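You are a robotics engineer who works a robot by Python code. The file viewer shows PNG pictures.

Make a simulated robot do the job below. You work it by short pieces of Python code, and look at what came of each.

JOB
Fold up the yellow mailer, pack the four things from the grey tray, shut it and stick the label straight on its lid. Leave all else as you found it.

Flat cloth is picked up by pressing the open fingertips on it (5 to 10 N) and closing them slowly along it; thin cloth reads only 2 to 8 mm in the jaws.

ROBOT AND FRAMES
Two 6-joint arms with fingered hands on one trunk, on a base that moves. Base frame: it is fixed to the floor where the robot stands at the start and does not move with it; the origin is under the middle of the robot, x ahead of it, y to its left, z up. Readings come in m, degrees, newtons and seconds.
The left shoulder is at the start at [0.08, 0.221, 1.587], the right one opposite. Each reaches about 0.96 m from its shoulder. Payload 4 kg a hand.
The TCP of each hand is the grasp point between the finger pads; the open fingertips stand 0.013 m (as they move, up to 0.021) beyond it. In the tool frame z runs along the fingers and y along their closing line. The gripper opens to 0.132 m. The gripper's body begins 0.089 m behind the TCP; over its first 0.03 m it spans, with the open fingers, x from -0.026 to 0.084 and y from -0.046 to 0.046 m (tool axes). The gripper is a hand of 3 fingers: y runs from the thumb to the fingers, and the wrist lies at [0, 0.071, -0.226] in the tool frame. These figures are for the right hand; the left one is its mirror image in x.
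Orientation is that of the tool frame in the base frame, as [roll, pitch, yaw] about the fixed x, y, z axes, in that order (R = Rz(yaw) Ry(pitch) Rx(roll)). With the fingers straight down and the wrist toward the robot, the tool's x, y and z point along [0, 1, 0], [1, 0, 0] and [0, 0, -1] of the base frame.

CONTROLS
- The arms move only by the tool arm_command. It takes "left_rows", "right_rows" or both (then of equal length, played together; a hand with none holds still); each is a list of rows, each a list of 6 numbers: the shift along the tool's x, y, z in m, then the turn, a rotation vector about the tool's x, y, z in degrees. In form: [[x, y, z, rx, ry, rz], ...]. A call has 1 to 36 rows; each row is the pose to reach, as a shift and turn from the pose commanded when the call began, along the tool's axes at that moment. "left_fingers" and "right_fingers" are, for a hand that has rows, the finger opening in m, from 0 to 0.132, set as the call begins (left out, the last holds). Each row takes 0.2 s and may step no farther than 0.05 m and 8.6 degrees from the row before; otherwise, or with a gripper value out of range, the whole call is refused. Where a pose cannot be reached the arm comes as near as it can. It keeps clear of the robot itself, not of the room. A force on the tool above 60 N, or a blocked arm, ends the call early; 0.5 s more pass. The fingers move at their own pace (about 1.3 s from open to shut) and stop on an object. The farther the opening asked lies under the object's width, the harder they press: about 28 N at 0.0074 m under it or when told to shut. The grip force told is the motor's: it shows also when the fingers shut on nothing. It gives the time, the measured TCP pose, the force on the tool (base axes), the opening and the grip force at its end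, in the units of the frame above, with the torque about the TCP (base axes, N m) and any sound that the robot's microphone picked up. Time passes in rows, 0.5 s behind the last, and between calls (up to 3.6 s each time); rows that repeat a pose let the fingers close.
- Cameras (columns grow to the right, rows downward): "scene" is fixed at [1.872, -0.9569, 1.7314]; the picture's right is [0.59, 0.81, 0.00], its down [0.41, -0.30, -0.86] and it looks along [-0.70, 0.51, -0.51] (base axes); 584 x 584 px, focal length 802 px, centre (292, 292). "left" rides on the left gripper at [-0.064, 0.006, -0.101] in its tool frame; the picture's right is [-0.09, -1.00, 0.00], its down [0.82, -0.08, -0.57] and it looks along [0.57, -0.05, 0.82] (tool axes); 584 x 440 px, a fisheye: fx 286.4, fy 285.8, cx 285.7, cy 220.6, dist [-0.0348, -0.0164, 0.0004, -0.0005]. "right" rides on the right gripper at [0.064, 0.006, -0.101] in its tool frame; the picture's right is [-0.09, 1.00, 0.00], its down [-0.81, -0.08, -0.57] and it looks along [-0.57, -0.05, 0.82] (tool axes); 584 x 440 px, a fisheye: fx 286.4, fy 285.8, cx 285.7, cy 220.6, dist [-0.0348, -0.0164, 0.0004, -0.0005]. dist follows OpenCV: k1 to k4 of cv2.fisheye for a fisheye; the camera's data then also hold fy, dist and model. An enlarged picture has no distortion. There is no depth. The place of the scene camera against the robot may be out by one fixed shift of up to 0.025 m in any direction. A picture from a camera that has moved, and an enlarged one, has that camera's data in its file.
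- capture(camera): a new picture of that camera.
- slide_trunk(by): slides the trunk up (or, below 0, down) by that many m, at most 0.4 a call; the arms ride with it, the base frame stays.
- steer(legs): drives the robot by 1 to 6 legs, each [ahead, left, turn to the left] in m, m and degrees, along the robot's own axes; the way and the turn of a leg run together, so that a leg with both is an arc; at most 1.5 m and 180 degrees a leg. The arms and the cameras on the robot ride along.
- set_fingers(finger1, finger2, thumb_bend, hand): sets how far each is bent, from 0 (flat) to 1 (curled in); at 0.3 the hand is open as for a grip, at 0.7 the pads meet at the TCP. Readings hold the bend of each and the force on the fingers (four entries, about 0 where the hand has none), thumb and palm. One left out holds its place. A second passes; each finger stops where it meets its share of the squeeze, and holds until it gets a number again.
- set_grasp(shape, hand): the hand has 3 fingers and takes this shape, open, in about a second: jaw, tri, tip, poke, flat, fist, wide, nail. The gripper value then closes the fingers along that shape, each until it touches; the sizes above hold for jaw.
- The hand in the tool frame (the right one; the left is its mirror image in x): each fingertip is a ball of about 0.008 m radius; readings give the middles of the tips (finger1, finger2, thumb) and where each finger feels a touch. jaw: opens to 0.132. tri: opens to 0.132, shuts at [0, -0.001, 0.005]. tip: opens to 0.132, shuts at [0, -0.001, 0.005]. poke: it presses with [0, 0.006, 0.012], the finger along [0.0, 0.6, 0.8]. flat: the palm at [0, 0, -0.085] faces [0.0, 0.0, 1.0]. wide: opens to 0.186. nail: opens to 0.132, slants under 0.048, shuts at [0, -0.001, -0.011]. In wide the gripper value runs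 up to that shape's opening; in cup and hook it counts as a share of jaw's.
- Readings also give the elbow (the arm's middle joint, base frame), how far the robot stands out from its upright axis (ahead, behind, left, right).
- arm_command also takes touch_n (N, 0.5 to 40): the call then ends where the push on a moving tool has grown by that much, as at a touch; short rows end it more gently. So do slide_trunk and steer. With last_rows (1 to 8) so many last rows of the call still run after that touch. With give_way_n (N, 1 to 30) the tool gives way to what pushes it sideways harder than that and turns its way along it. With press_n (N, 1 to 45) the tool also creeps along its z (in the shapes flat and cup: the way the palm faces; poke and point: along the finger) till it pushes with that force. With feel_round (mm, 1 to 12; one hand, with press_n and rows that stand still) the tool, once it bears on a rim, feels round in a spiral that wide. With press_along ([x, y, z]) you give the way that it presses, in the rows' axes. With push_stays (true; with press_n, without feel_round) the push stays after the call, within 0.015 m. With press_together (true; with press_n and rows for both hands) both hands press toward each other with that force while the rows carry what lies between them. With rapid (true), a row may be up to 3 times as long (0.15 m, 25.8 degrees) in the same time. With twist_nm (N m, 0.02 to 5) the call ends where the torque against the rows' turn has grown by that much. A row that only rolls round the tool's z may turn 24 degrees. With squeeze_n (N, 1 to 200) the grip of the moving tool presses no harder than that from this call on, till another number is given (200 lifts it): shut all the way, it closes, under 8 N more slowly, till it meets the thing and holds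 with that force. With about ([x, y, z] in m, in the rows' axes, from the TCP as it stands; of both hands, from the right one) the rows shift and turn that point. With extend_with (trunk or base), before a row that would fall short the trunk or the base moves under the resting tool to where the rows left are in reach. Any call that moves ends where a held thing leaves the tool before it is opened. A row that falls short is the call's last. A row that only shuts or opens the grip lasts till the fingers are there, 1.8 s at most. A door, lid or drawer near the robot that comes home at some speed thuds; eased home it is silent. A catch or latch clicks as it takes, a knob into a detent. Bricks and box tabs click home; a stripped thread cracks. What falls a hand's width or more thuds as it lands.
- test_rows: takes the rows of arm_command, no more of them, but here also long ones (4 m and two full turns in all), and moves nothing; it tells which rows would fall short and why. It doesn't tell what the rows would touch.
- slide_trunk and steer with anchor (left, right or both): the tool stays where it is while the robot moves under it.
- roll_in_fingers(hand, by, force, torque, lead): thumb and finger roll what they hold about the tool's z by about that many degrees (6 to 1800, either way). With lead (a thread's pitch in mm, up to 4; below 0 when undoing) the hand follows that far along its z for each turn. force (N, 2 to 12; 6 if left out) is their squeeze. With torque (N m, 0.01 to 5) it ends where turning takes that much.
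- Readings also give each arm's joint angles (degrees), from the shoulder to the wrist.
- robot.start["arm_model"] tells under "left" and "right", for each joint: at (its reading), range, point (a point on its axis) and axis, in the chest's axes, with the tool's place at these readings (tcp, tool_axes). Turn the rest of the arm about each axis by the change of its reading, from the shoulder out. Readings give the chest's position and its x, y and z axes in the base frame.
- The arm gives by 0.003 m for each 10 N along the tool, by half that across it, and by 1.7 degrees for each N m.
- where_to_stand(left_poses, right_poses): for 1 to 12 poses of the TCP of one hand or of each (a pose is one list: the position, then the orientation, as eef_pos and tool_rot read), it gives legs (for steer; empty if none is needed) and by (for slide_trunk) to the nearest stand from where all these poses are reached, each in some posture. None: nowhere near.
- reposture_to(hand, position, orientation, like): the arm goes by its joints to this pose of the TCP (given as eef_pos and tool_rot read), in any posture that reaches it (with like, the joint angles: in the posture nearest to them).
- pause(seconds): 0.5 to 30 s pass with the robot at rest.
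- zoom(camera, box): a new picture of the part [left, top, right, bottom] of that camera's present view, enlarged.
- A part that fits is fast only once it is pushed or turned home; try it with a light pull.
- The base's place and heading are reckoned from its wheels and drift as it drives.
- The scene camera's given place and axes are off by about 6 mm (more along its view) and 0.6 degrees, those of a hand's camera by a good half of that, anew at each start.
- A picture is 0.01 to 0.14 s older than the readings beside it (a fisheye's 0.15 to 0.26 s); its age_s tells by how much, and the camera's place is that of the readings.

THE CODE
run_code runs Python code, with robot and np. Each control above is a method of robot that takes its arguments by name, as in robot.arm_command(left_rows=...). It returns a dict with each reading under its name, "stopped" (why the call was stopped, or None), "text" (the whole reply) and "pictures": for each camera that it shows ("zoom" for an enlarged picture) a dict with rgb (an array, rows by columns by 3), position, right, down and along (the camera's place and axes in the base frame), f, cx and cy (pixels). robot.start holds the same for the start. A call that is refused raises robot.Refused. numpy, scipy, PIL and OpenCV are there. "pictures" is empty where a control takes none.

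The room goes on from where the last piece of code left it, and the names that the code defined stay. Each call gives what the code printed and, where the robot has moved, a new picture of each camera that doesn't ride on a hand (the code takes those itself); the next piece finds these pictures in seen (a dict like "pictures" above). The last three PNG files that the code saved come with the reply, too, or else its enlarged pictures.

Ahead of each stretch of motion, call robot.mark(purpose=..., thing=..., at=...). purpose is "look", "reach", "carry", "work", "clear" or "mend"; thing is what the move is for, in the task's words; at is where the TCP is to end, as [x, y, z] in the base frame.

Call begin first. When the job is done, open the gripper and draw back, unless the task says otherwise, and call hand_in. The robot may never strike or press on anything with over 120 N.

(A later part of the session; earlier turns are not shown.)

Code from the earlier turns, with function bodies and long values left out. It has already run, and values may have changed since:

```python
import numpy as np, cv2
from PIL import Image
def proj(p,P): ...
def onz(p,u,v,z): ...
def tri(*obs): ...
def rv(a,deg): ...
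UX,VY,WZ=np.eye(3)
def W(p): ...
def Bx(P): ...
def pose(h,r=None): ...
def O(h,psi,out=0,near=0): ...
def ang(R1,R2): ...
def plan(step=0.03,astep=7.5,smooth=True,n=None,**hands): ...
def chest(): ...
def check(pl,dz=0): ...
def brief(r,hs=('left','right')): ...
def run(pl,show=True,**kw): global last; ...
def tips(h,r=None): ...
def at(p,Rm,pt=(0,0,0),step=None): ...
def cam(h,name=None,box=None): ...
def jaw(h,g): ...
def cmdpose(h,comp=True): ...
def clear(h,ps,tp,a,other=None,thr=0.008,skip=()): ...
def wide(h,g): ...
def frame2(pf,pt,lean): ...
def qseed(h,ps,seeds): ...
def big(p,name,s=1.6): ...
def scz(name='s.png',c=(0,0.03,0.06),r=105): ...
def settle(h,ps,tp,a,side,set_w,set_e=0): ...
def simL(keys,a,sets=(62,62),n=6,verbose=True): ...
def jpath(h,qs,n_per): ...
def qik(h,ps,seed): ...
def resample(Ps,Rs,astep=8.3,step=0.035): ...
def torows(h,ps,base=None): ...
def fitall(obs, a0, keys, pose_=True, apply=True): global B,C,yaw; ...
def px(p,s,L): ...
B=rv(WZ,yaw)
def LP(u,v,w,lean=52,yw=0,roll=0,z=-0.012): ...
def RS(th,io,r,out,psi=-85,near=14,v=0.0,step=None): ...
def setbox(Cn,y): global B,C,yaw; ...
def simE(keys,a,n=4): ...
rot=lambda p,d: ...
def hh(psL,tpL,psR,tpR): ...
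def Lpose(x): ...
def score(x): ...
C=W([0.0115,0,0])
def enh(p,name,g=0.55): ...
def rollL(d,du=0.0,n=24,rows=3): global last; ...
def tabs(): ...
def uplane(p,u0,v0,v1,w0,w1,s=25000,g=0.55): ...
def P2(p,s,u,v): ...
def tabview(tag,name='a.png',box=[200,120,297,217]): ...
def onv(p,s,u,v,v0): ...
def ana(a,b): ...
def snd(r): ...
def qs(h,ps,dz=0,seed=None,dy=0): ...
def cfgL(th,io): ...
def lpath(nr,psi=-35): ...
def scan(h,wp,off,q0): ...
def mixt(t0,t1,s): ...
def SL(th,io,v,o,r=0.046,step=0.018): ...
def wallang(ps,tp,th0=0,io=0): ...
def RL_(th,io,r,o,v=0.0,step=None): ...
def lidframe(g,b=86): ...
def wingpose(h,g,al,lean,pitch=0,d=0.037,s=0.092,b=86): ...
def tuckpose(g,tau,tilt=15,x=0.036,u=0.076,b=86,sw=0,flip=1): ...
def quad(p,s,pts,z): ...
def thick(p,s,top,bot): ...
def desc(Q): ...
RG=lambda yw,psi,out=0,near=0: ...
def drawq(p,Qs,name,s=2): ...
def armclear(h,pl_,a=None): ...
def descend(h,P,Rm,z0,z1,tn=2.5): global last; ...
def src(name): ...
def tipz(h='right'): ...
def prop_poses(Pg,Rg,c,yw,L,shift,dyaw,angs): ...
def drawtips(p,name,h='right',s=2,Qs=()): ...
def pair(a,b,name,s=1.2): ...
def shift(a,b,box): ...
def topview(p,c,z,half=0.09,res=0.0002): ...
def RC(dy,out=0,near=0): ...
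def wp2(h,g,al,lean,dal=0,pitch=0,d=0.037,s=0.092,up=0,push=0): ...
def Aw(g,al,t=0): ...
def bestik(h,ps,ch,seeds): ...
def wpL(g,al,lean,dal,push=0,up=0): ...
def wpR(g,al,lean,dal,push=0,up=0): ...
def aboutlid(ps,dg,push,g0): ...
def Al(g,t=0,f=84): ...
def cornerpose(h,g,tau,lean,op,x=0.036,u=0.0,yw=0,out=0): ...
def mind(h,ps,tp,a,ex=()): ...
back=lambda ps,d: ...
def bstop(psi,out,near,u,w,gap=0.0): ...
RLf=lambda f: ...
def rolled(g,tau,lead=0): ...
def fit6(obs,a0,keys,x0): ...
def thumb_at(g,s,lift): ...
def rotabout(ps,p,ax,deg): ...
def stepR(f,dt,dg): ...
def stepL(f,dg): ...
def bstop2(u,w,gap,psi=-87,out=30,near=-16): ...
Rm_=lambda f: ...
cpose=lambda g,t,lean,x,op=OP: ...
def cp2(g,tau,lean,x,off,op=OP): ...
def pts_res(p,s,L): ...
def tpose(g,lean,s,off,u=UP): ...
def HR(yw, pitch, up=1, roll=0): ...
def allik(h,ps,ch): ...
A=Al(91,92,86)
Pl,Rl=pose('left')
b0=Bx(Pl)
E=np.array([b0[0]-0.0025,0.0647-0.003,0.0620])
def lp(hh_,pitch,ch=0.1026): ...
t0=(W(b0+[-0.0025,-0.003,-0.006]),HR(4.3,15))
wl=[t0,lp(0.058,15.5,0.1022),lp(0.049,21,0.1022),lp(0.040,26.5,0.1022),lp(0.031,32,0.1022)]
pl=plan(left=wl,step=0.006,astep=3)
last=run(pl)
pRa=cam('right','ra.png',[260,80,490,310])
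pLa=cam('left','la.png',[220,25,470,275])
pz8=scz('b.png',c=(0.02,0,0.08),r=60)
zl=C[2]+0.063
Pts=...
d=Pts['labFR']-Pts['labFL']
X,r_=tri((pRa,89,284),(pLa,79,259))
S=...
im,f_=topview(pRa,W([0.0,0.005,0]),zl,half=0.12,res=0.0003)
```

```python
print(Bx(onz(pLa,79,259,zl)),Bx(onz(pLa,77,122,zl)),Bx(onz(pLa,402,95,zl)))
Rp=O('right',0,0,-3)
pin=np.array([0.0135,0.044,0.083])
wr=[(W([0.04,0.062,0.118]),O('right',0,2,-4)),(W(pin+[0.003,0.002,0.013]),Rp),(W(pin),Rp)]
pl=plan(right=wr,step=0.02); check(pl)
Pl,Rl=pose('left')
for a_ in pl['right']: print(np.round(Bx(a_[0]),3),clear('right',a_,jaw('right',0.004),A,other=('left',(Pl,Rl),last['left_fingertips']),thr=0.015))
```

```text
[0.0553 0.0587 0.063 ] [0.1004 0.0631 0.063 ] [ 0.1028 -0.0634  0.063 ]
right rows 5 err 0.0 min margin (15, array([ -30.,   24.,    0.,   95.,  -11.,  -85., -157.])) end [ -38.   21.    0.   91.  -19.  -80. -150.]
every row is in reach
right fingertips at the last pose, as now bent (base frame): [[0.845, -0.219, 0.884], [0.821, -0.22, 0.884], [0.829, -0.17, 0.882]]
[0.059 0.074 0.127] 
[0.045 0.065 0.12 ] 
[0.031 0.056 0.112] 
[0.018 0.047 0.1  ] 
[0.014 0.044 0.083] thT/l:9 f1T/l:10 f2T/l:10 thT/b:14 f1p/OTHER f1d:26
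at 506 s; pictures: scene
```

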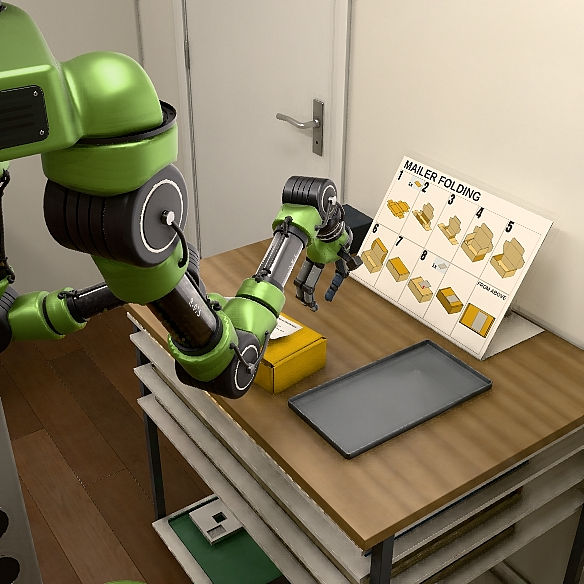

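```python
robot.mark(purpose='work',thing='label',at=[float(x) for x in W(pin-[0,0,0.005])])
last=run(pl,right_fingers=0.004)
if not last['stopped']:
    last=robot.arm_command(right_rows=[[0,0,0,0,0,0]]*4,press_n=5,push_stays=True)
    brief(last); tipz('right')
pRa=cam('right'); big(pRa,'r.png',1.8)
pLa=cam('left'); big(pLa,'l.png',1.8)
pz9=scz('b.png',c=(0.02,0,0.08),r=60)
```

```text
right tcp [0.0146 0.0454 0.0841] F [-0.6425  0.8469  0.6   ] w 0.0061 ff [0.1, 0.1, 0.0, 0.0, 0.1, 0.2]
t 507.3 stopped None ["right joints allow a turn about the tool's z of: [0.0, -20.0]"]
left tcp [ 0.0201 -0.0405  0.0961] F [ 0.1716 -0.413  -0.6   ] w 0.0 ff [4.6, 5.7, 0.0, 0.0, 9.1, 0.1]
right tcp [0.0136 0.0441 0.0771] F [0.6313 1.8605 3.8   ] w 0.0046 ff [0.0, 0.0, 0.0, 0.0, 3.5, 0.0]
t 508.4 stopped None ["right joints allow a turn about the tool's z of: [0.0, -20.0]"]
tcp [ 0.8305 -0.1956  0.8808] tipz [np.float64(0.8765), np.float64(0.877), np.float64(0.8762)] y [ 0.01    0.0099 -0.011 ] w 0.0046 ff [0.0, 0.0, 0.0, 0.0, 3.5, 0.0]
touch rel (mm) [None, None, array([ 0.1,  0.3, 11.2])]
at 508 s; pictures: scene, r.png, l.png, b.png
```

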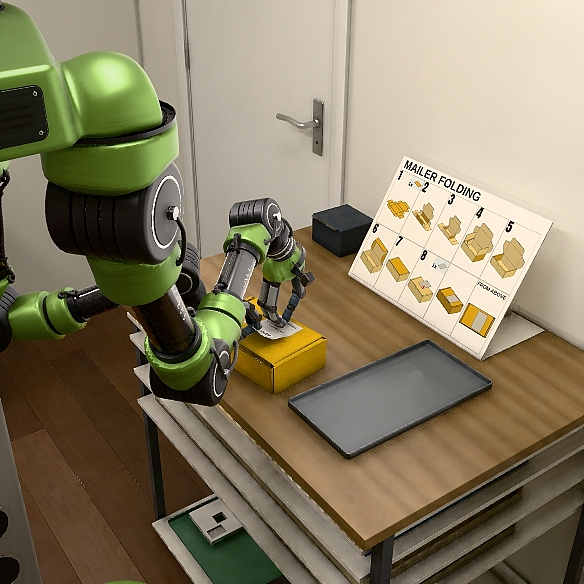

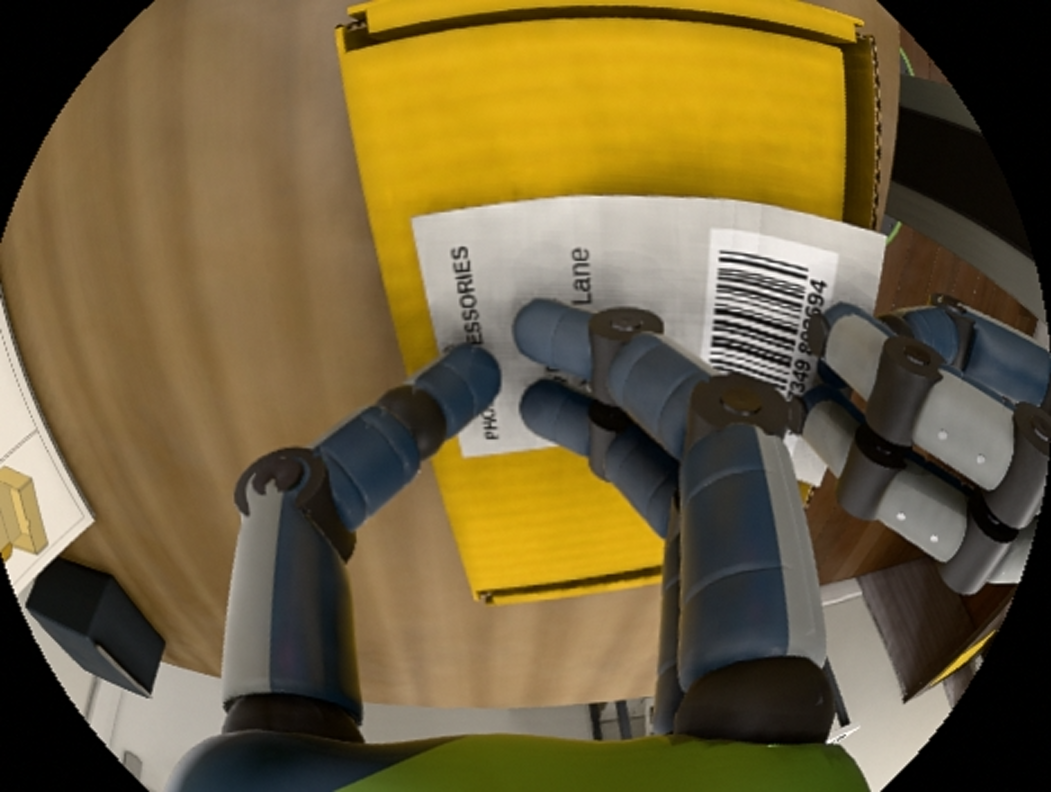

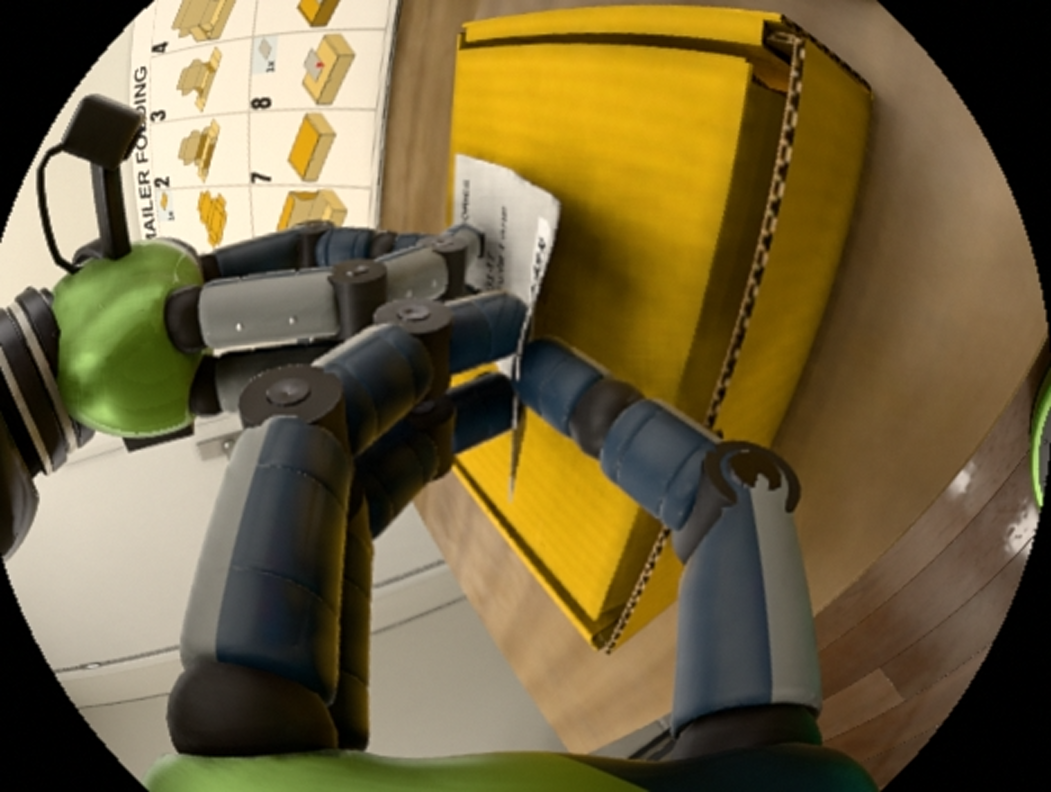

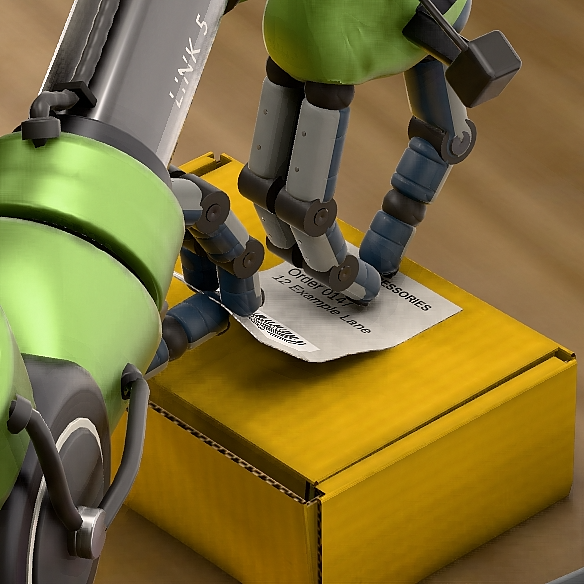

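```python
Pr,Rr=pose('right')
ct=np.array([0,-0.011,0.015]); Pc=Pr+Rr@ct
ps=[]
for k in (1/3,2/3,1,1):
    Rm=rv(B@UX,6.0*k)@Rr; ps.append((Pc-Rm@ct,Rm))
robot.mark(purpose='work',thing='label',at=[float(x) for x in ps[-1][0]])
last=robot.arm_command(right_rows=torows('right',ps,(Pr,Rr)),press_n=7,push_stays=True)
brief(last); tipz('right')
pz9=scz('b.png',c=(0.02,0,0.08),r=60)
```

```text
left tcp [ 0.0203 -0.0406  0.0961] F [-0.1137 -0.1925 -0.4   ] w 0.0 ff [4.5, 5.7, 0.0, 0.1, 9.3, 0.0]
right tcp [0.0135 0.0444 0.0766] F [1.8375 0.473  5.7   ] w 0.0045 ff [0.0, 0.0, 0.0, 0.0, 5.3, 0.0]
t 509.1 stopped None ["right hand out of reach, approached as far as the arm can: row 1 (row 1: the arm would meet the robot's body; short by 0.0 m and 1.0 degrees)", "right joints allow a turn about the tool's z of: [0.0, -20.0]"]
tcp [ 0.8304 -0.1953  0.8803] tipz [np.float64(0.8758), np.float64(0.8763), np.float64(0.8766)] y [ 0.01    0.0099 -0.0096] w 0.0045 ff [0.0, 0.0, 0.0, 0.0, 5.3, 0.0]
touch rel (mm) [None, None, array([-0.8, -1.4, 11.1])]
at 509 s; pictures: scene, b.png
```

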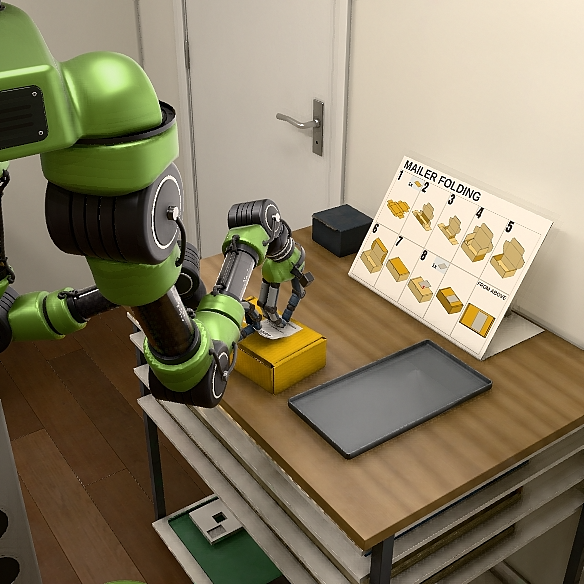

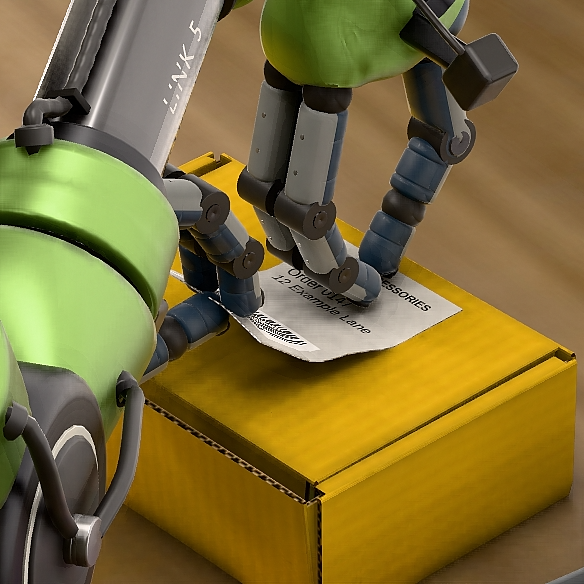

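```python
Pl,Rl=pose('left'); b0=Bx(Pl)
rest=W([-0.16,-0.10,0.13])
wl=[(W(b0+[0,-0.012,0.001]),Rl,0.008),(W(b0+[-0.001,-0.034,0.003]),Rl,0.012),(W([-0.03,-0.095,0.11]),HR(4,30)),(rest,HR(4,25))]
pl=plan(left=wl,step=0.03)
pl['left']=[(Pl,Rl)]+pl['left']
check(pl)
for a_ in pl['left']: print(np.round(Bx(a_[0]),3),clear('left',a_,jaw('left',0.010),A,thr=0.015))
```

```text
left rows 11 err 0.0 min margin (2, array([  5., -41.,   0., 145.,  -0., -79.,   0.])) end [  5. -41.   0. 145.  -0. -79.   0.]
every row is in reach
left fingertips at the last pose, as now bent (base frame): [[0.679, -0.344, 0.937], [0.655, -0.345, 0.937], [0.667, -0.351, 0.927]]
[ 0.02  -0.041  0.096] thd/f:7 thd/t:11 thd/l:12 thT/l:15
[ 0.02  -0.048  0.097] thd/f:8 thd/t:12 thd/l:13
[ 0.02  -0.057  0.097] thd/f:10 thT/f:15
[ 0.02  -0.068  0.098] thT/f:13 thd/f:14
[ 0.013 -0.081  0.101] 
[-0.018 -0.093  0.108] 
[-0.046 -0.097  0.113] 
[-0.073 -0.1    0.118] 
[-0.101 -0.101  0.122] 
[-0.13  -0.101  0.126] 
[-0.16 -0.1   0.13]
at 509 s; pictures: scene
```

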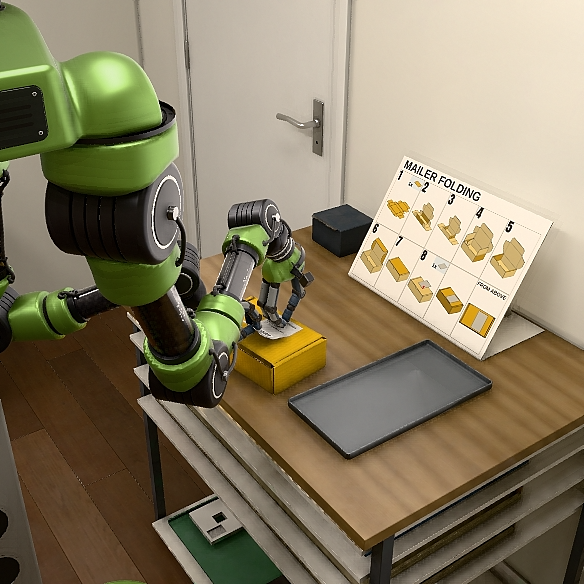

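```python
wl=[(W(b0+[0,-0.012,0.001]),Rl,0.008),(W(b0+[0,-0.036,0.003]),Rl,0.012)]
pl=plan(left=wl,step=0.03)
pl['left']=[(Pl,Rl)]+pl['left']
robot.mark(purpose='clear',thing='label',at=[float(x) for x in wl[-1][0]])
last=run(pl,left_fingers=0.010); brief(last,['right'])
pRa=cam('right'); big(pRa,'r.png',1.8)
pLa=cam('left'); big(pLa,'l.png',1.8)
pz9=scz('b.png',c=(0.02,0,0.08),r=60)
```

```text
left tcp [ 0.0198 -0.0751  0.1001] F [-0.413  -0.1716  0.3   ] w 0.01 ff [0.0, 0.0, 0.1, 0.0, 0.8, 0.0]
t 511.2 stopped None ["left joints allow a turn about the tool's z of: [30.0, -10.0]"]
right tcp [0.0131 0.0437 0.0762] F [ 0.8839 -0.2623  8.2   ] w 0.0043 ff [0.1, 0.1, 0.0, 0.1, 7.2, 0.0]
t 511.2 stopped None ["left joints allow a turn about the tool's z of: [30.0, -10.0]"]
at 511 s; pictures: scene, r.png, l.png, b.png
```

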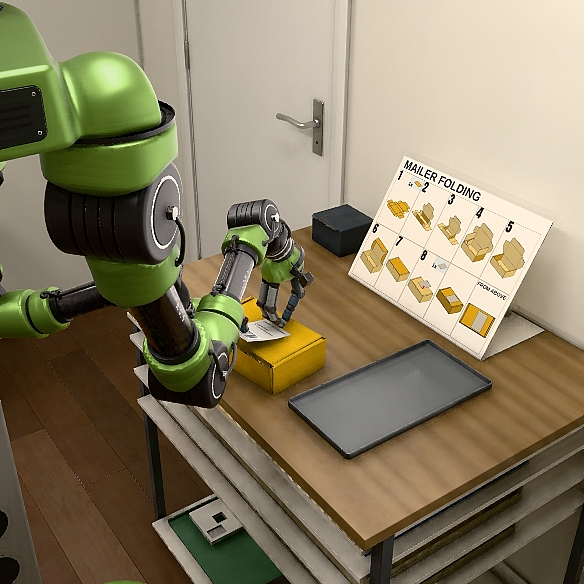

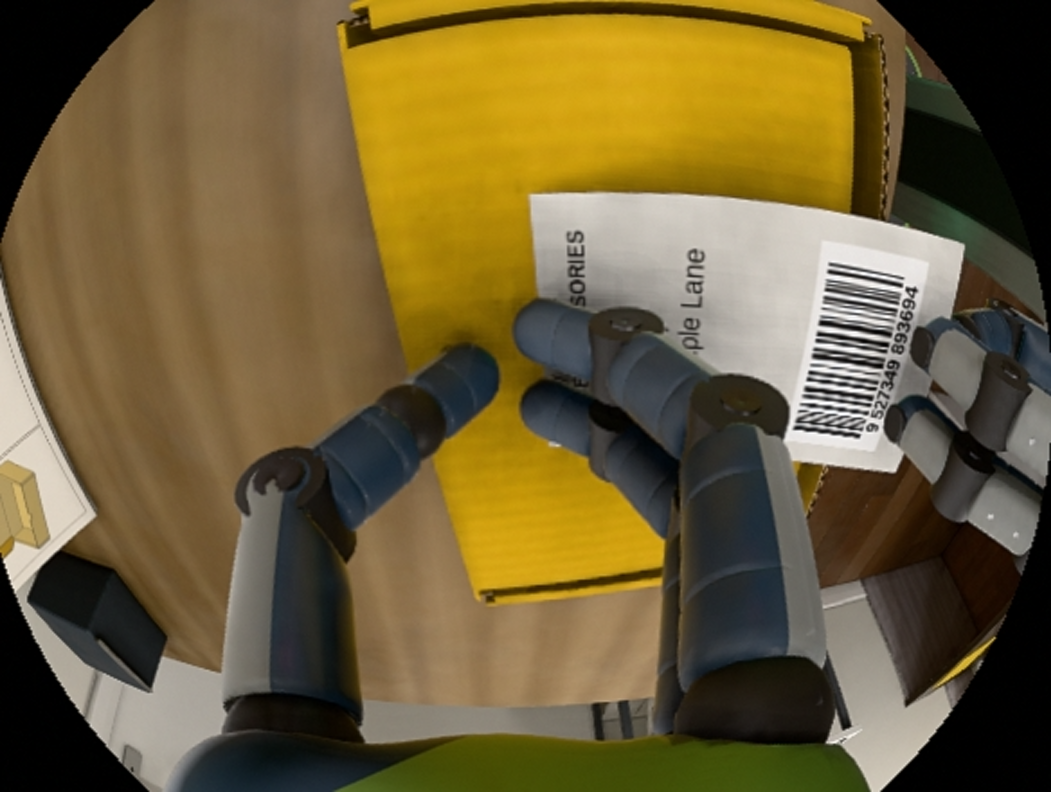

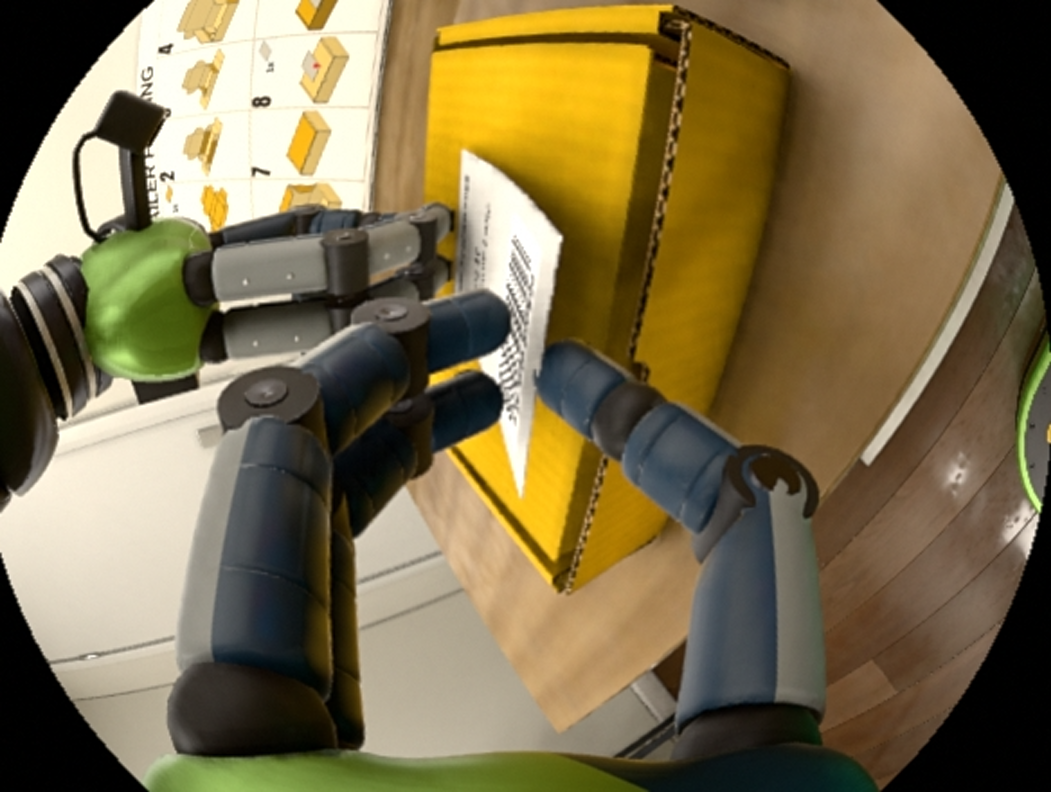

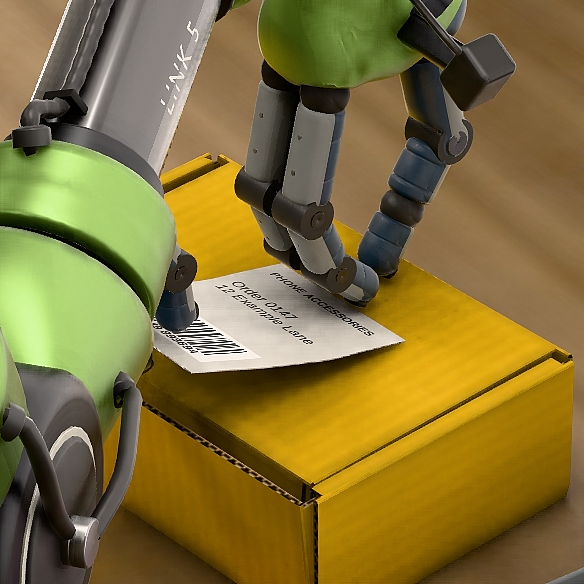

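```python
print(last['text'])
pLz=cam('left','lz.png',[240,140,380,280])
pRz=cam('right','rz.png',[440,120,584,264])
pRz2=cam('right','rz2.png',[220,150,340,270])
```

```text
clock: 511.2
left_eef_pos: [0.845, -0.314, 0.9038]
left_tool_rot: [122.1, 0.1, -175.5]
left_wrist_force: [-0.4, -0.2, 0.3]
left_ft_torque: [0.0, -0.01, 0.0]
left_gripper_width: 0.01
left_finger_force: 0.1
left_shape: wide
left_bend: [0.69, 0.69, 0.67]
left_finger forces: [0.0, 0.0, 0.1, 0.0, 0.8, 0.0]
left_fingertips: [[-0.0119, 0.0102, 0.0038], [0.0121, 0.0097, 0.0057], [0.0001, -0.0113, 0.0033]]
left_touch: [-, -, [-0.0011, -0.0039, 0.0014]]
left_joint angles: [-41.6, -19.1, 0.0, 131.3, -13.3, -99.5, 44.0]
left_elbow: [0.6296, -0.7118, 0.9884]
right_eef_pos: [0.83, -0.196, 0.8799]
right_tool_rot: [178.1, -0.3, 3.7]
right_wrist_force: [0.9, -0.2, 8.2]
right_still pressing with: 7
right_ft_torque: [0.06, -0.01, 0.03]
right_gripper_width: 0.0043
right_finger_force: 0.1
right_shape: jaw
right_bend: [0.69, 0.69, 0.69]
right_finger forces: [0.1, 0.1, 0.0, 0.1, 7.2, 0.0]
right_fingertips: [[0.0123, 0.01, 0.0049], [-0.0117, 0.0099, 0.0042], [-0.0004, -0.0107, 0.0037]]
right_touch: [-, -, [-0.002, -0.0121, 0.0147]]
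right_joint angles: [-38.4, 20.2, 0.0, 91.7, -20.3, -79.2, -149.1]
right_elbow: [1.0328, -0.5262, 1.0171]
left joints allow a turn about the tool's z of: [30.0, -10.0]
trunk travel left (down, up): [-0.608, 0.232]
robot x, y, heading: [0.9057, -0.7317, 88.5]
stands out: [0.592, 0.29, 0.358, 0.321]
chest position: [0.9081, -0.7315, 1.3553]
chest axes: [[0.0278, 0.9996, -0.0008], [-0.9996, 0.0278, -0.0005], [-0.0005, 0.0008, 1.0]]
at 511 s; pictures: lz.png, rz.png, rz2.png
```

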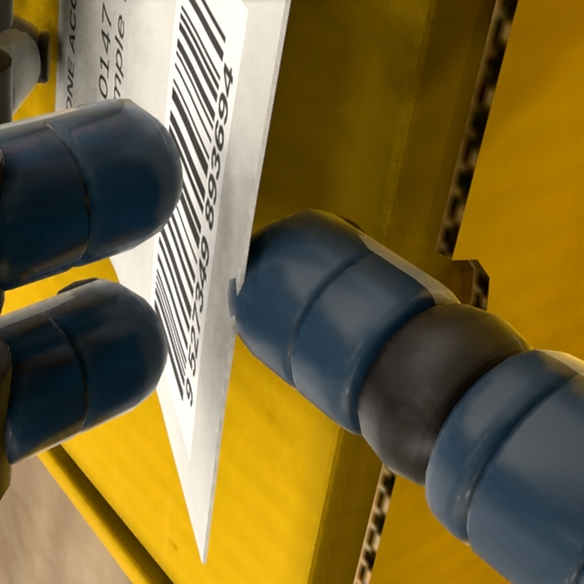

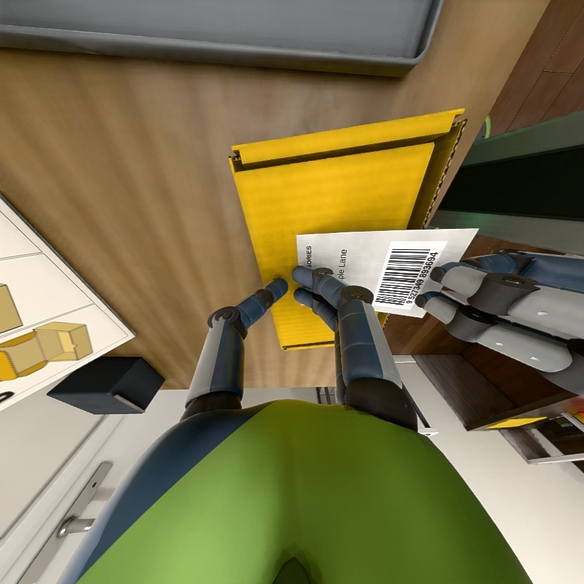

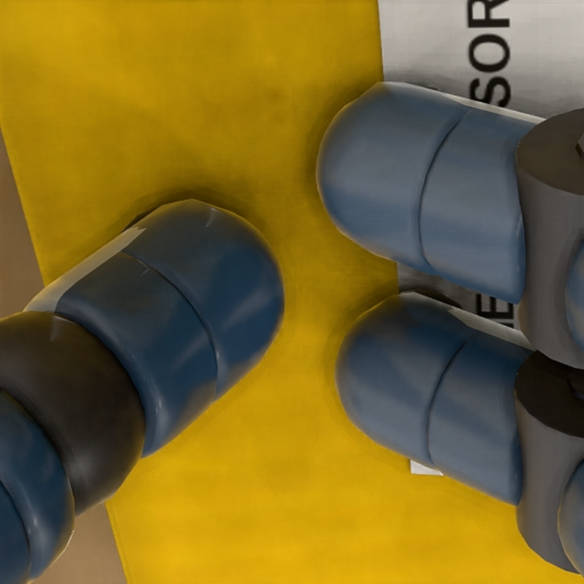

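```python
cp,cR=chest()
fp=np.array([0,0.074,0.005])
for psi,out,near in [(0,0,-10),(0,0,-6),(-10,0,-10),(-20,0,-10)]:
    Rm=O('right',psi,out,near)
    print(psi,out,near,[qs('right',at(p_,Rm,fp)) for p_ in ([0.02,0.075,0.115],[0.02,0.05,0.071],[0.0,-0.045,0.071])])
for psi,out,near in [(0,25,35),(0,35,20),(0,30,0),(30,35,20),(-30,35,10)]:
    Rm=O('left',psi,out,near)
    print('L',psi,out,near,qs('left',at([-0.065,-0.01,0.078],Rm)),round(ang(Rm,pose('left')[1])))
q_=[(529,194),(550,446)]
Q=np.array([Bx(x) for x in quad(pRa,1.8,q_+[(352,43),(851,45),(478,590)],zl)]); print(np.round(Q,4))
d=Q[0]-Q[1]; print(np.degrees(np.arctan2(d[1],d[0])),np.linalg.norm(d))
```

```text
0 0 -10 [(array([ -30.,   41.,    0.,   62.,  -12.,  -77., -155.]), np.float64(0.0), 17), (array([ -31.,   36.,    0.,   64.,  -13.,  -74., -153.]), np.float64(0.0), 19), (array([ -38.,   24.,    0.,   85.,  -16.,  -83., -149.]), np.float64(0.0), 23)]
0 0 -6 [(array([ -31.,   39.,    0.,   68.,  -14.,  -76., -155.]), np.float64(0.0), 17), (array([ -32.,   34.,    0.,   69.,  -15.,  -72., -153.]), np.float64(0.0), 19), (array([ -39.,   22.,    0.,   88.,  -18.,  -81., -148.]), np.float64(0.0), 24)]
-10 0 -10 [(array([ -30.,   41.,    0.,   63.,  -18.,  -80., -146.]), np.float64(0.0), 26), (array([ -31.,   36.,    0.,   65.,  -19.,  -77., -144.]), np.float64(0.0), 28), (array([ -38.,   24.,    0.,   85.,  -21.,  -87., -141.]), np.float64(0.0), 28)]
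-20 0 -10 [(array([ -30.,   41.,    0.,   63.,  -23.,  -84., -138.]), np.float64(0.0), 31), (array([ -31.,   36.,    0.,   65.,  -24.,  -81., -136.]), np.float64(0.0), 34), (array([ -38.,   24.,    0.,   85.,  -26.,  -91., -133.]), np.float64(0.0), 24)]
L 0 25 35 (array([   6.,  -26.,    0.,  123.,   46.,  -27., -206.]), np.float64(0.0), -34) 175
L 0 35 20 (array([  13.,  -18.,    0.,  122.,   45.,  -50., -193.]), np.float64(0.0), -21) 169
L 0 30 0 (array([   9.,   -8.,    0.,  120.,   26.,  -72., -171.]), np.float64(0.0), 1) 166
L 30 35 20 (array([ 19., -15.,   0., 117.,  69., -64., 128.]), np.float64(0.0), 30) 164
L -30 35 10 (array([   7.,  -12.,    0.,  124.,   12.,  -68., -141.]), np.float64(0.0), 23) 140
[[ 0.0528  0.0331  0.063 ]
 [-0.0252  0.0338  0.063 ]
 [ 0.0983  0.0697  0.063 ]
 [ 0.0995 -0.061   0.063 ]
 [-0.1008  0.0683  0.063 ]]
-0.44628300601104914 0.07796757668326304
at 511 s; pictures: none, as the robot has not moved
```

```python
Rp=O('right',0,0,-8)
Pr,Rr=cmdpose('right'); Pr=pose('right')[0]
wait=at([0.02,0.085,0.112],Rp,fp)
wr=[(Pr+B@np.array([0,0.004,0.022]),Rr),(Pr+B@np.array([0.003,0.05,0.036]),O('right',0,0,-5)),wait]
pl=plan(right=wr,step=0.025)
pl['left']=[pose('left')]*len(pl['right'])
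check(pl)
robot.mark(purpose='mend',thing='label',at=[float(x) for x in wait[0]])
a=dict(right_rows=torows('right',pl['right'],pose('right')),left_rows=[[0,0,0,0,0,0]]*len(pl['right']))
last=robot.arm_command(**a,left_fingers=0.0,right_fingers=0.132,squeeze_n=10)
brief(last); tipz('left'); print(tips('right'))
pRa=cam('right'); big(pRa,'r.png',1.8)
pLa=cam('left'); big(pLa,'l.png',1.8)
pz9=scz('b.png',c=(0.02,0.03,0.08),r=70)
```

```text
right rows 6 err 0.0 min margin (17, array([ -32.,   37.,    0.,   70.,  -14.,  -78., -155.])) end [ -30.   42.    0.   62.  -13.  -74. -155.]
left rows 6 err 0.0 min margin (15, array([ -41.,  -18.,    0.,  131.,  -13., -100.,   44.])) end [ -41.  -18.    0.  131.  -13. -100.   44.]
every row is in reach
left fingertips at the last pose, as now bent (base frame): [[0.857, -0.305, 0.909], [0.833, -0.306, 0.909], [0.846, -0.318, 0.891]]
right fingertips at the last pose, as now bent (base frame): [[0.842, -0.091, 0.908], [0.819, -0.093, 0.908], [0.829, -0.071, 0.906]]
left tcp [ 0.0196 -0.075   0.1001] F [ 0.0998 -0.007  -0.4   ] w 0.0016 ff [3.2, 3.3, 0.0, 0.0, 5.6, 0.0]
right tcp [0.0202 0.1576 0.104 ] F [-0.835   0.9606 -0.5   ] w 0.1303 ff [0.0, 0.0, 0.0, 0.1, 0.0, 0.0]
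t 513.1 stopped None ["left joints allow a turn about the tool's z of: [230.0, -100.0]", "right joints allow a turn about the tool's z of: [70.0, -10.0]"]
tcp [ 0.8448 -0.3139  0.9038] tipz [np.float64(0.9065), np.float64(0.904), np.float64(0.8941)] y [ 0.0055  0.0028 -0.0098] w 0.0016 ff [3.2, 3.3, 0.0, 0.0, 5.6, 0.0]
touch rel (mm) [array([ 1.9, -7.9,  0.2]), array([-0.3, -5.2, -0.3]), array([1.4, 6.6, 0.6])]
[[0.0323 0.0846 0.1101]
 [0.0084 0.0841 0.1104]
 [0.0203 0.2318 0.089 ]]
at 513 s; pictures: scene, r.png, l.png, b.png
```

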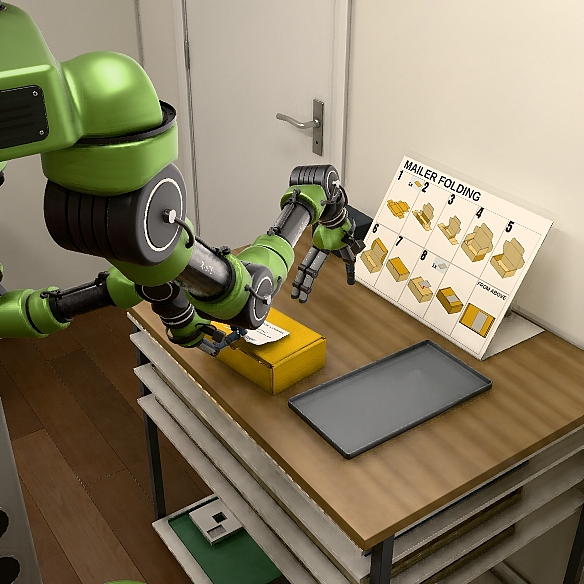

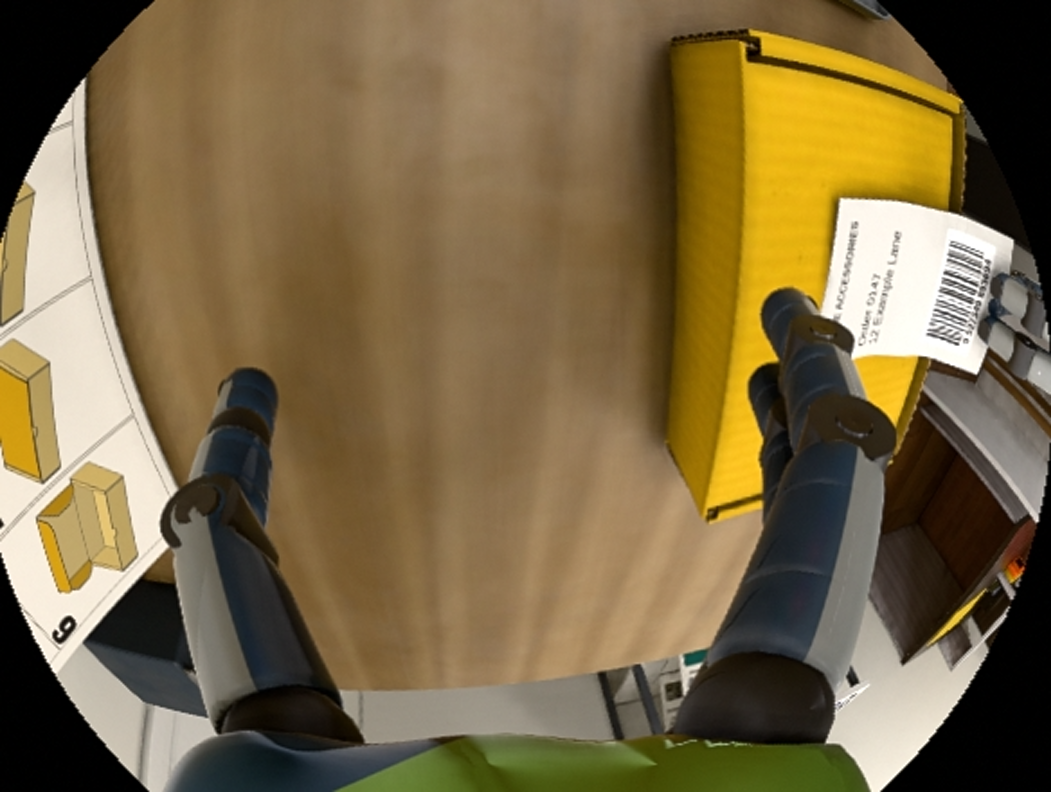

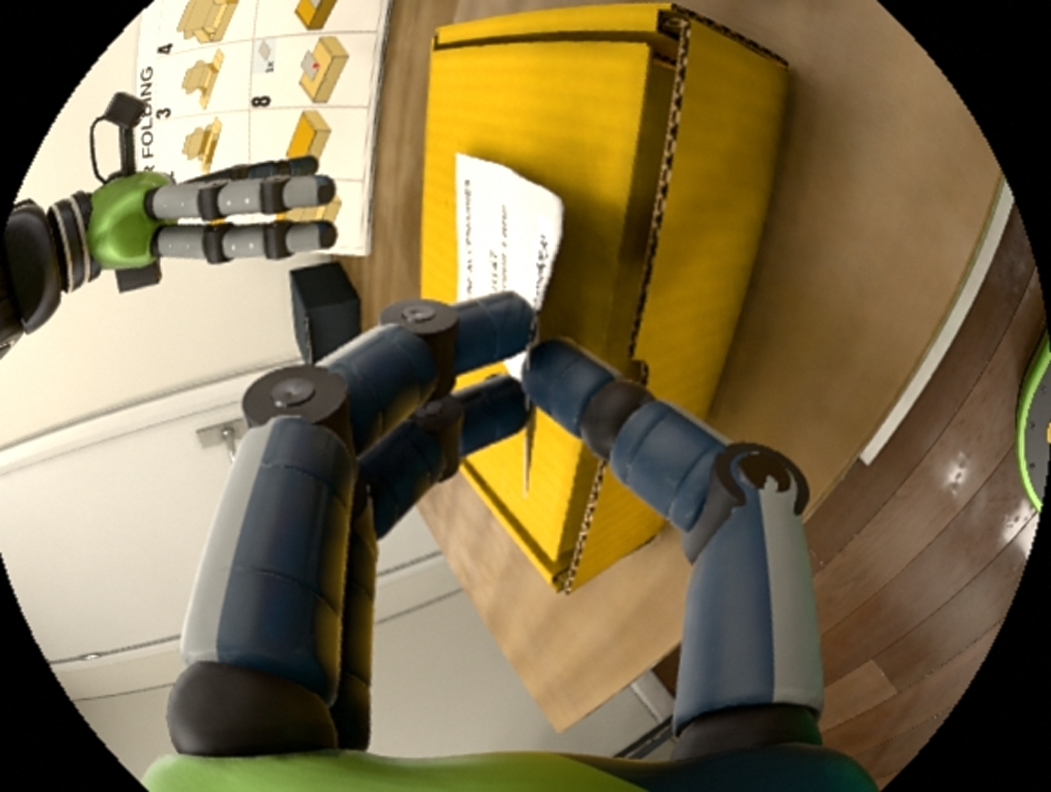

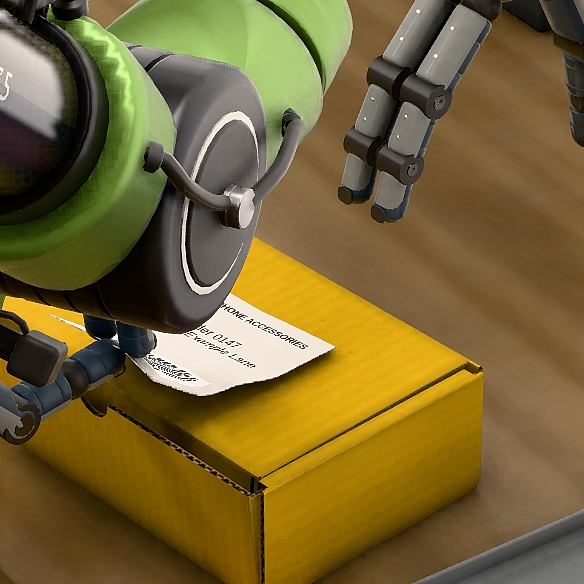

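```python
pLz=cam('left','lz.png',[130,70,330,270])
pRz=cam('right','rz.png',[400,80,570,250])
uv=proj(cam('scene'),W([0.02,0.04,0.085])); u,v=int(uv[0]),int(uv[1])
pz=cam('scene','z.png',[u-40,v-40,u+40,v+40])
```

```text
at 513 s; pictures: lz.png, rz.png, z.png
```

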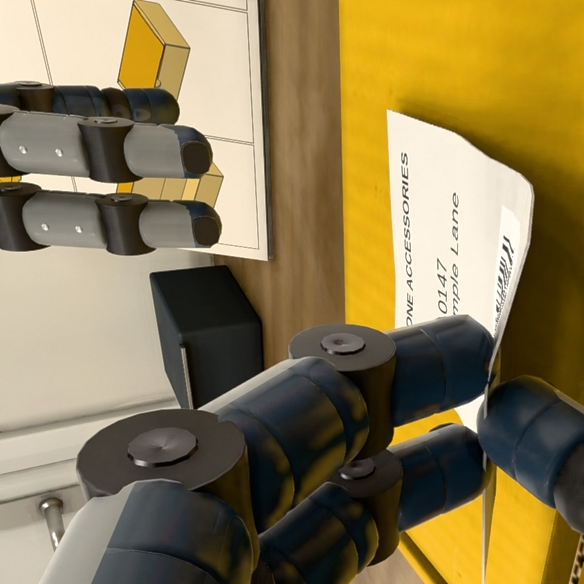

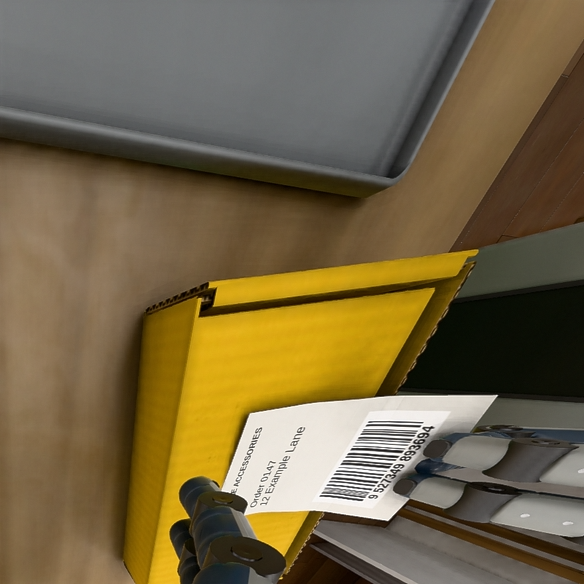

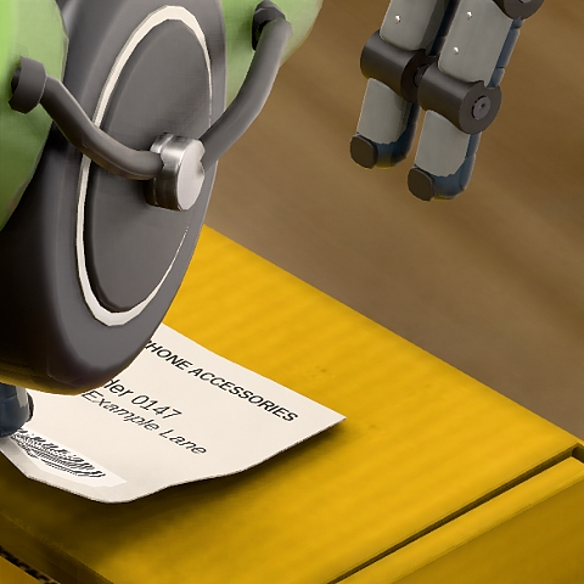

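```python
X,r_=tri((pLz,387,110),(pRz,248,412)); print('FR',Bx(X),r_)
X2,r_=tri((pLz,387,110),(pz,346,419)); print('FR ls',Bx(X2),r_)
X3,r_=tri((pRz,248,412),(pz,346,419)); print('FR rs',Bx(X3),r_)
def P18(p,u,v): return (p,(u+0.5)/1.8-0.5,(v+0.5)/1.8-0.5)
for k,(a_,b_) in {'labFR':((840,198),(456,154)),'lidBR':((747,61),(434,49)),'lidFR':((953,117),(649,43)),'labNR':((1014,240),(564,228)),'labNL':((977,375),(527,497))}.items():
    X,r_=tri(P18(pRa,*a_),P18(pLa,*b_)); print(k,np.round(Bx(X),4),np.round(r_,4))
```

```text
FR [0.053  0.0266 0.0673] [np.float64(0.0016772656849533398), np.float64(0.0016772656849534536)]
FR ls [0.0546 0.0259 0.0674] [np.float64(0.00023881576270465163), np.float64(0.00023881576270486608)]
FR rs [0.0523 0.0268 0.067 ] [np.float64(0.0011792712077763935), np.float64(0.001179271207776304)]
labFR [0.0529 0.0263 0.068 ] [0.0019 0.0019]
lidBR [0.0994 0.066  0.0631] [0.0019 0.0019]
lidFR [ 0.1011 -0.0645  0.0631] [0.0017 0.0017]
labNR [ 0.0546 -0.0825  0.0985] [0.0037 0.0037]
labNL [-0.0234 -0.08    0.0957] [0.0026 0.0026]
at 513 s; pictures: none, as the robot has not moved
```

```python
Pl,Rl=pose('left'); b0=Bx(Pl)
wl=[(W(b0+[0.001,0.004,0.005]),Rl),(W(b0+[0.0045,0.024,0.004]),Rl),(W(b0+[0.0055,0.032,-0.003]),Rl)]
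pl=plan(left=wl,step=0.007); check(pl)
print([clear('left',a_,last['left_fingertips'],A,thr=0.012) for a_ in pl['left']])
robot.mark(purpose='mend',thing='label',at=[float(x) for x in wl[-1][0]])
last=run(pl)
pRa=cam('right'); big(pRa,'r.png',1.8)
pLz=cam('left','lz.png',[220,15,470,265])
uv=proj(cam('scene'),W([0.03,0.01,0.075])); u,v=int(uv[0]),int(uv[1])
pz=cam('scene','z.png',[u-50,v-50,u+50,v+50])
```

```text
left rows 6 err 0.0 min margin (14, array([ -41.,  -18.,    0.,  131.,  -13., -101.,   43.])) end [-37. -14.   0. 127. -12. -99.  40.]
every row is in reach
left fingertips at the last pose, as now bent (base frame): [[0.86, -0.275, 0.902], [0.836, -0.278, 0.9], [0.849, -0.285, 0.89]]
['', '', '', '', '', 'thd/f:10']
left tcp [ 0.0234 -0.0419  0.0962] F [-0.4269 -0.3711 -0.3   ] w 0.0015 ff [3.5, 3.5, 0.0, 0.1, 6.4, 0.0]
t 514.9 stopped None ["left joints allow a turn about the tool's z of: [40.0, -110.0]"]
at 515 s; pictures: scene, r.png, lz.png, z.png
```

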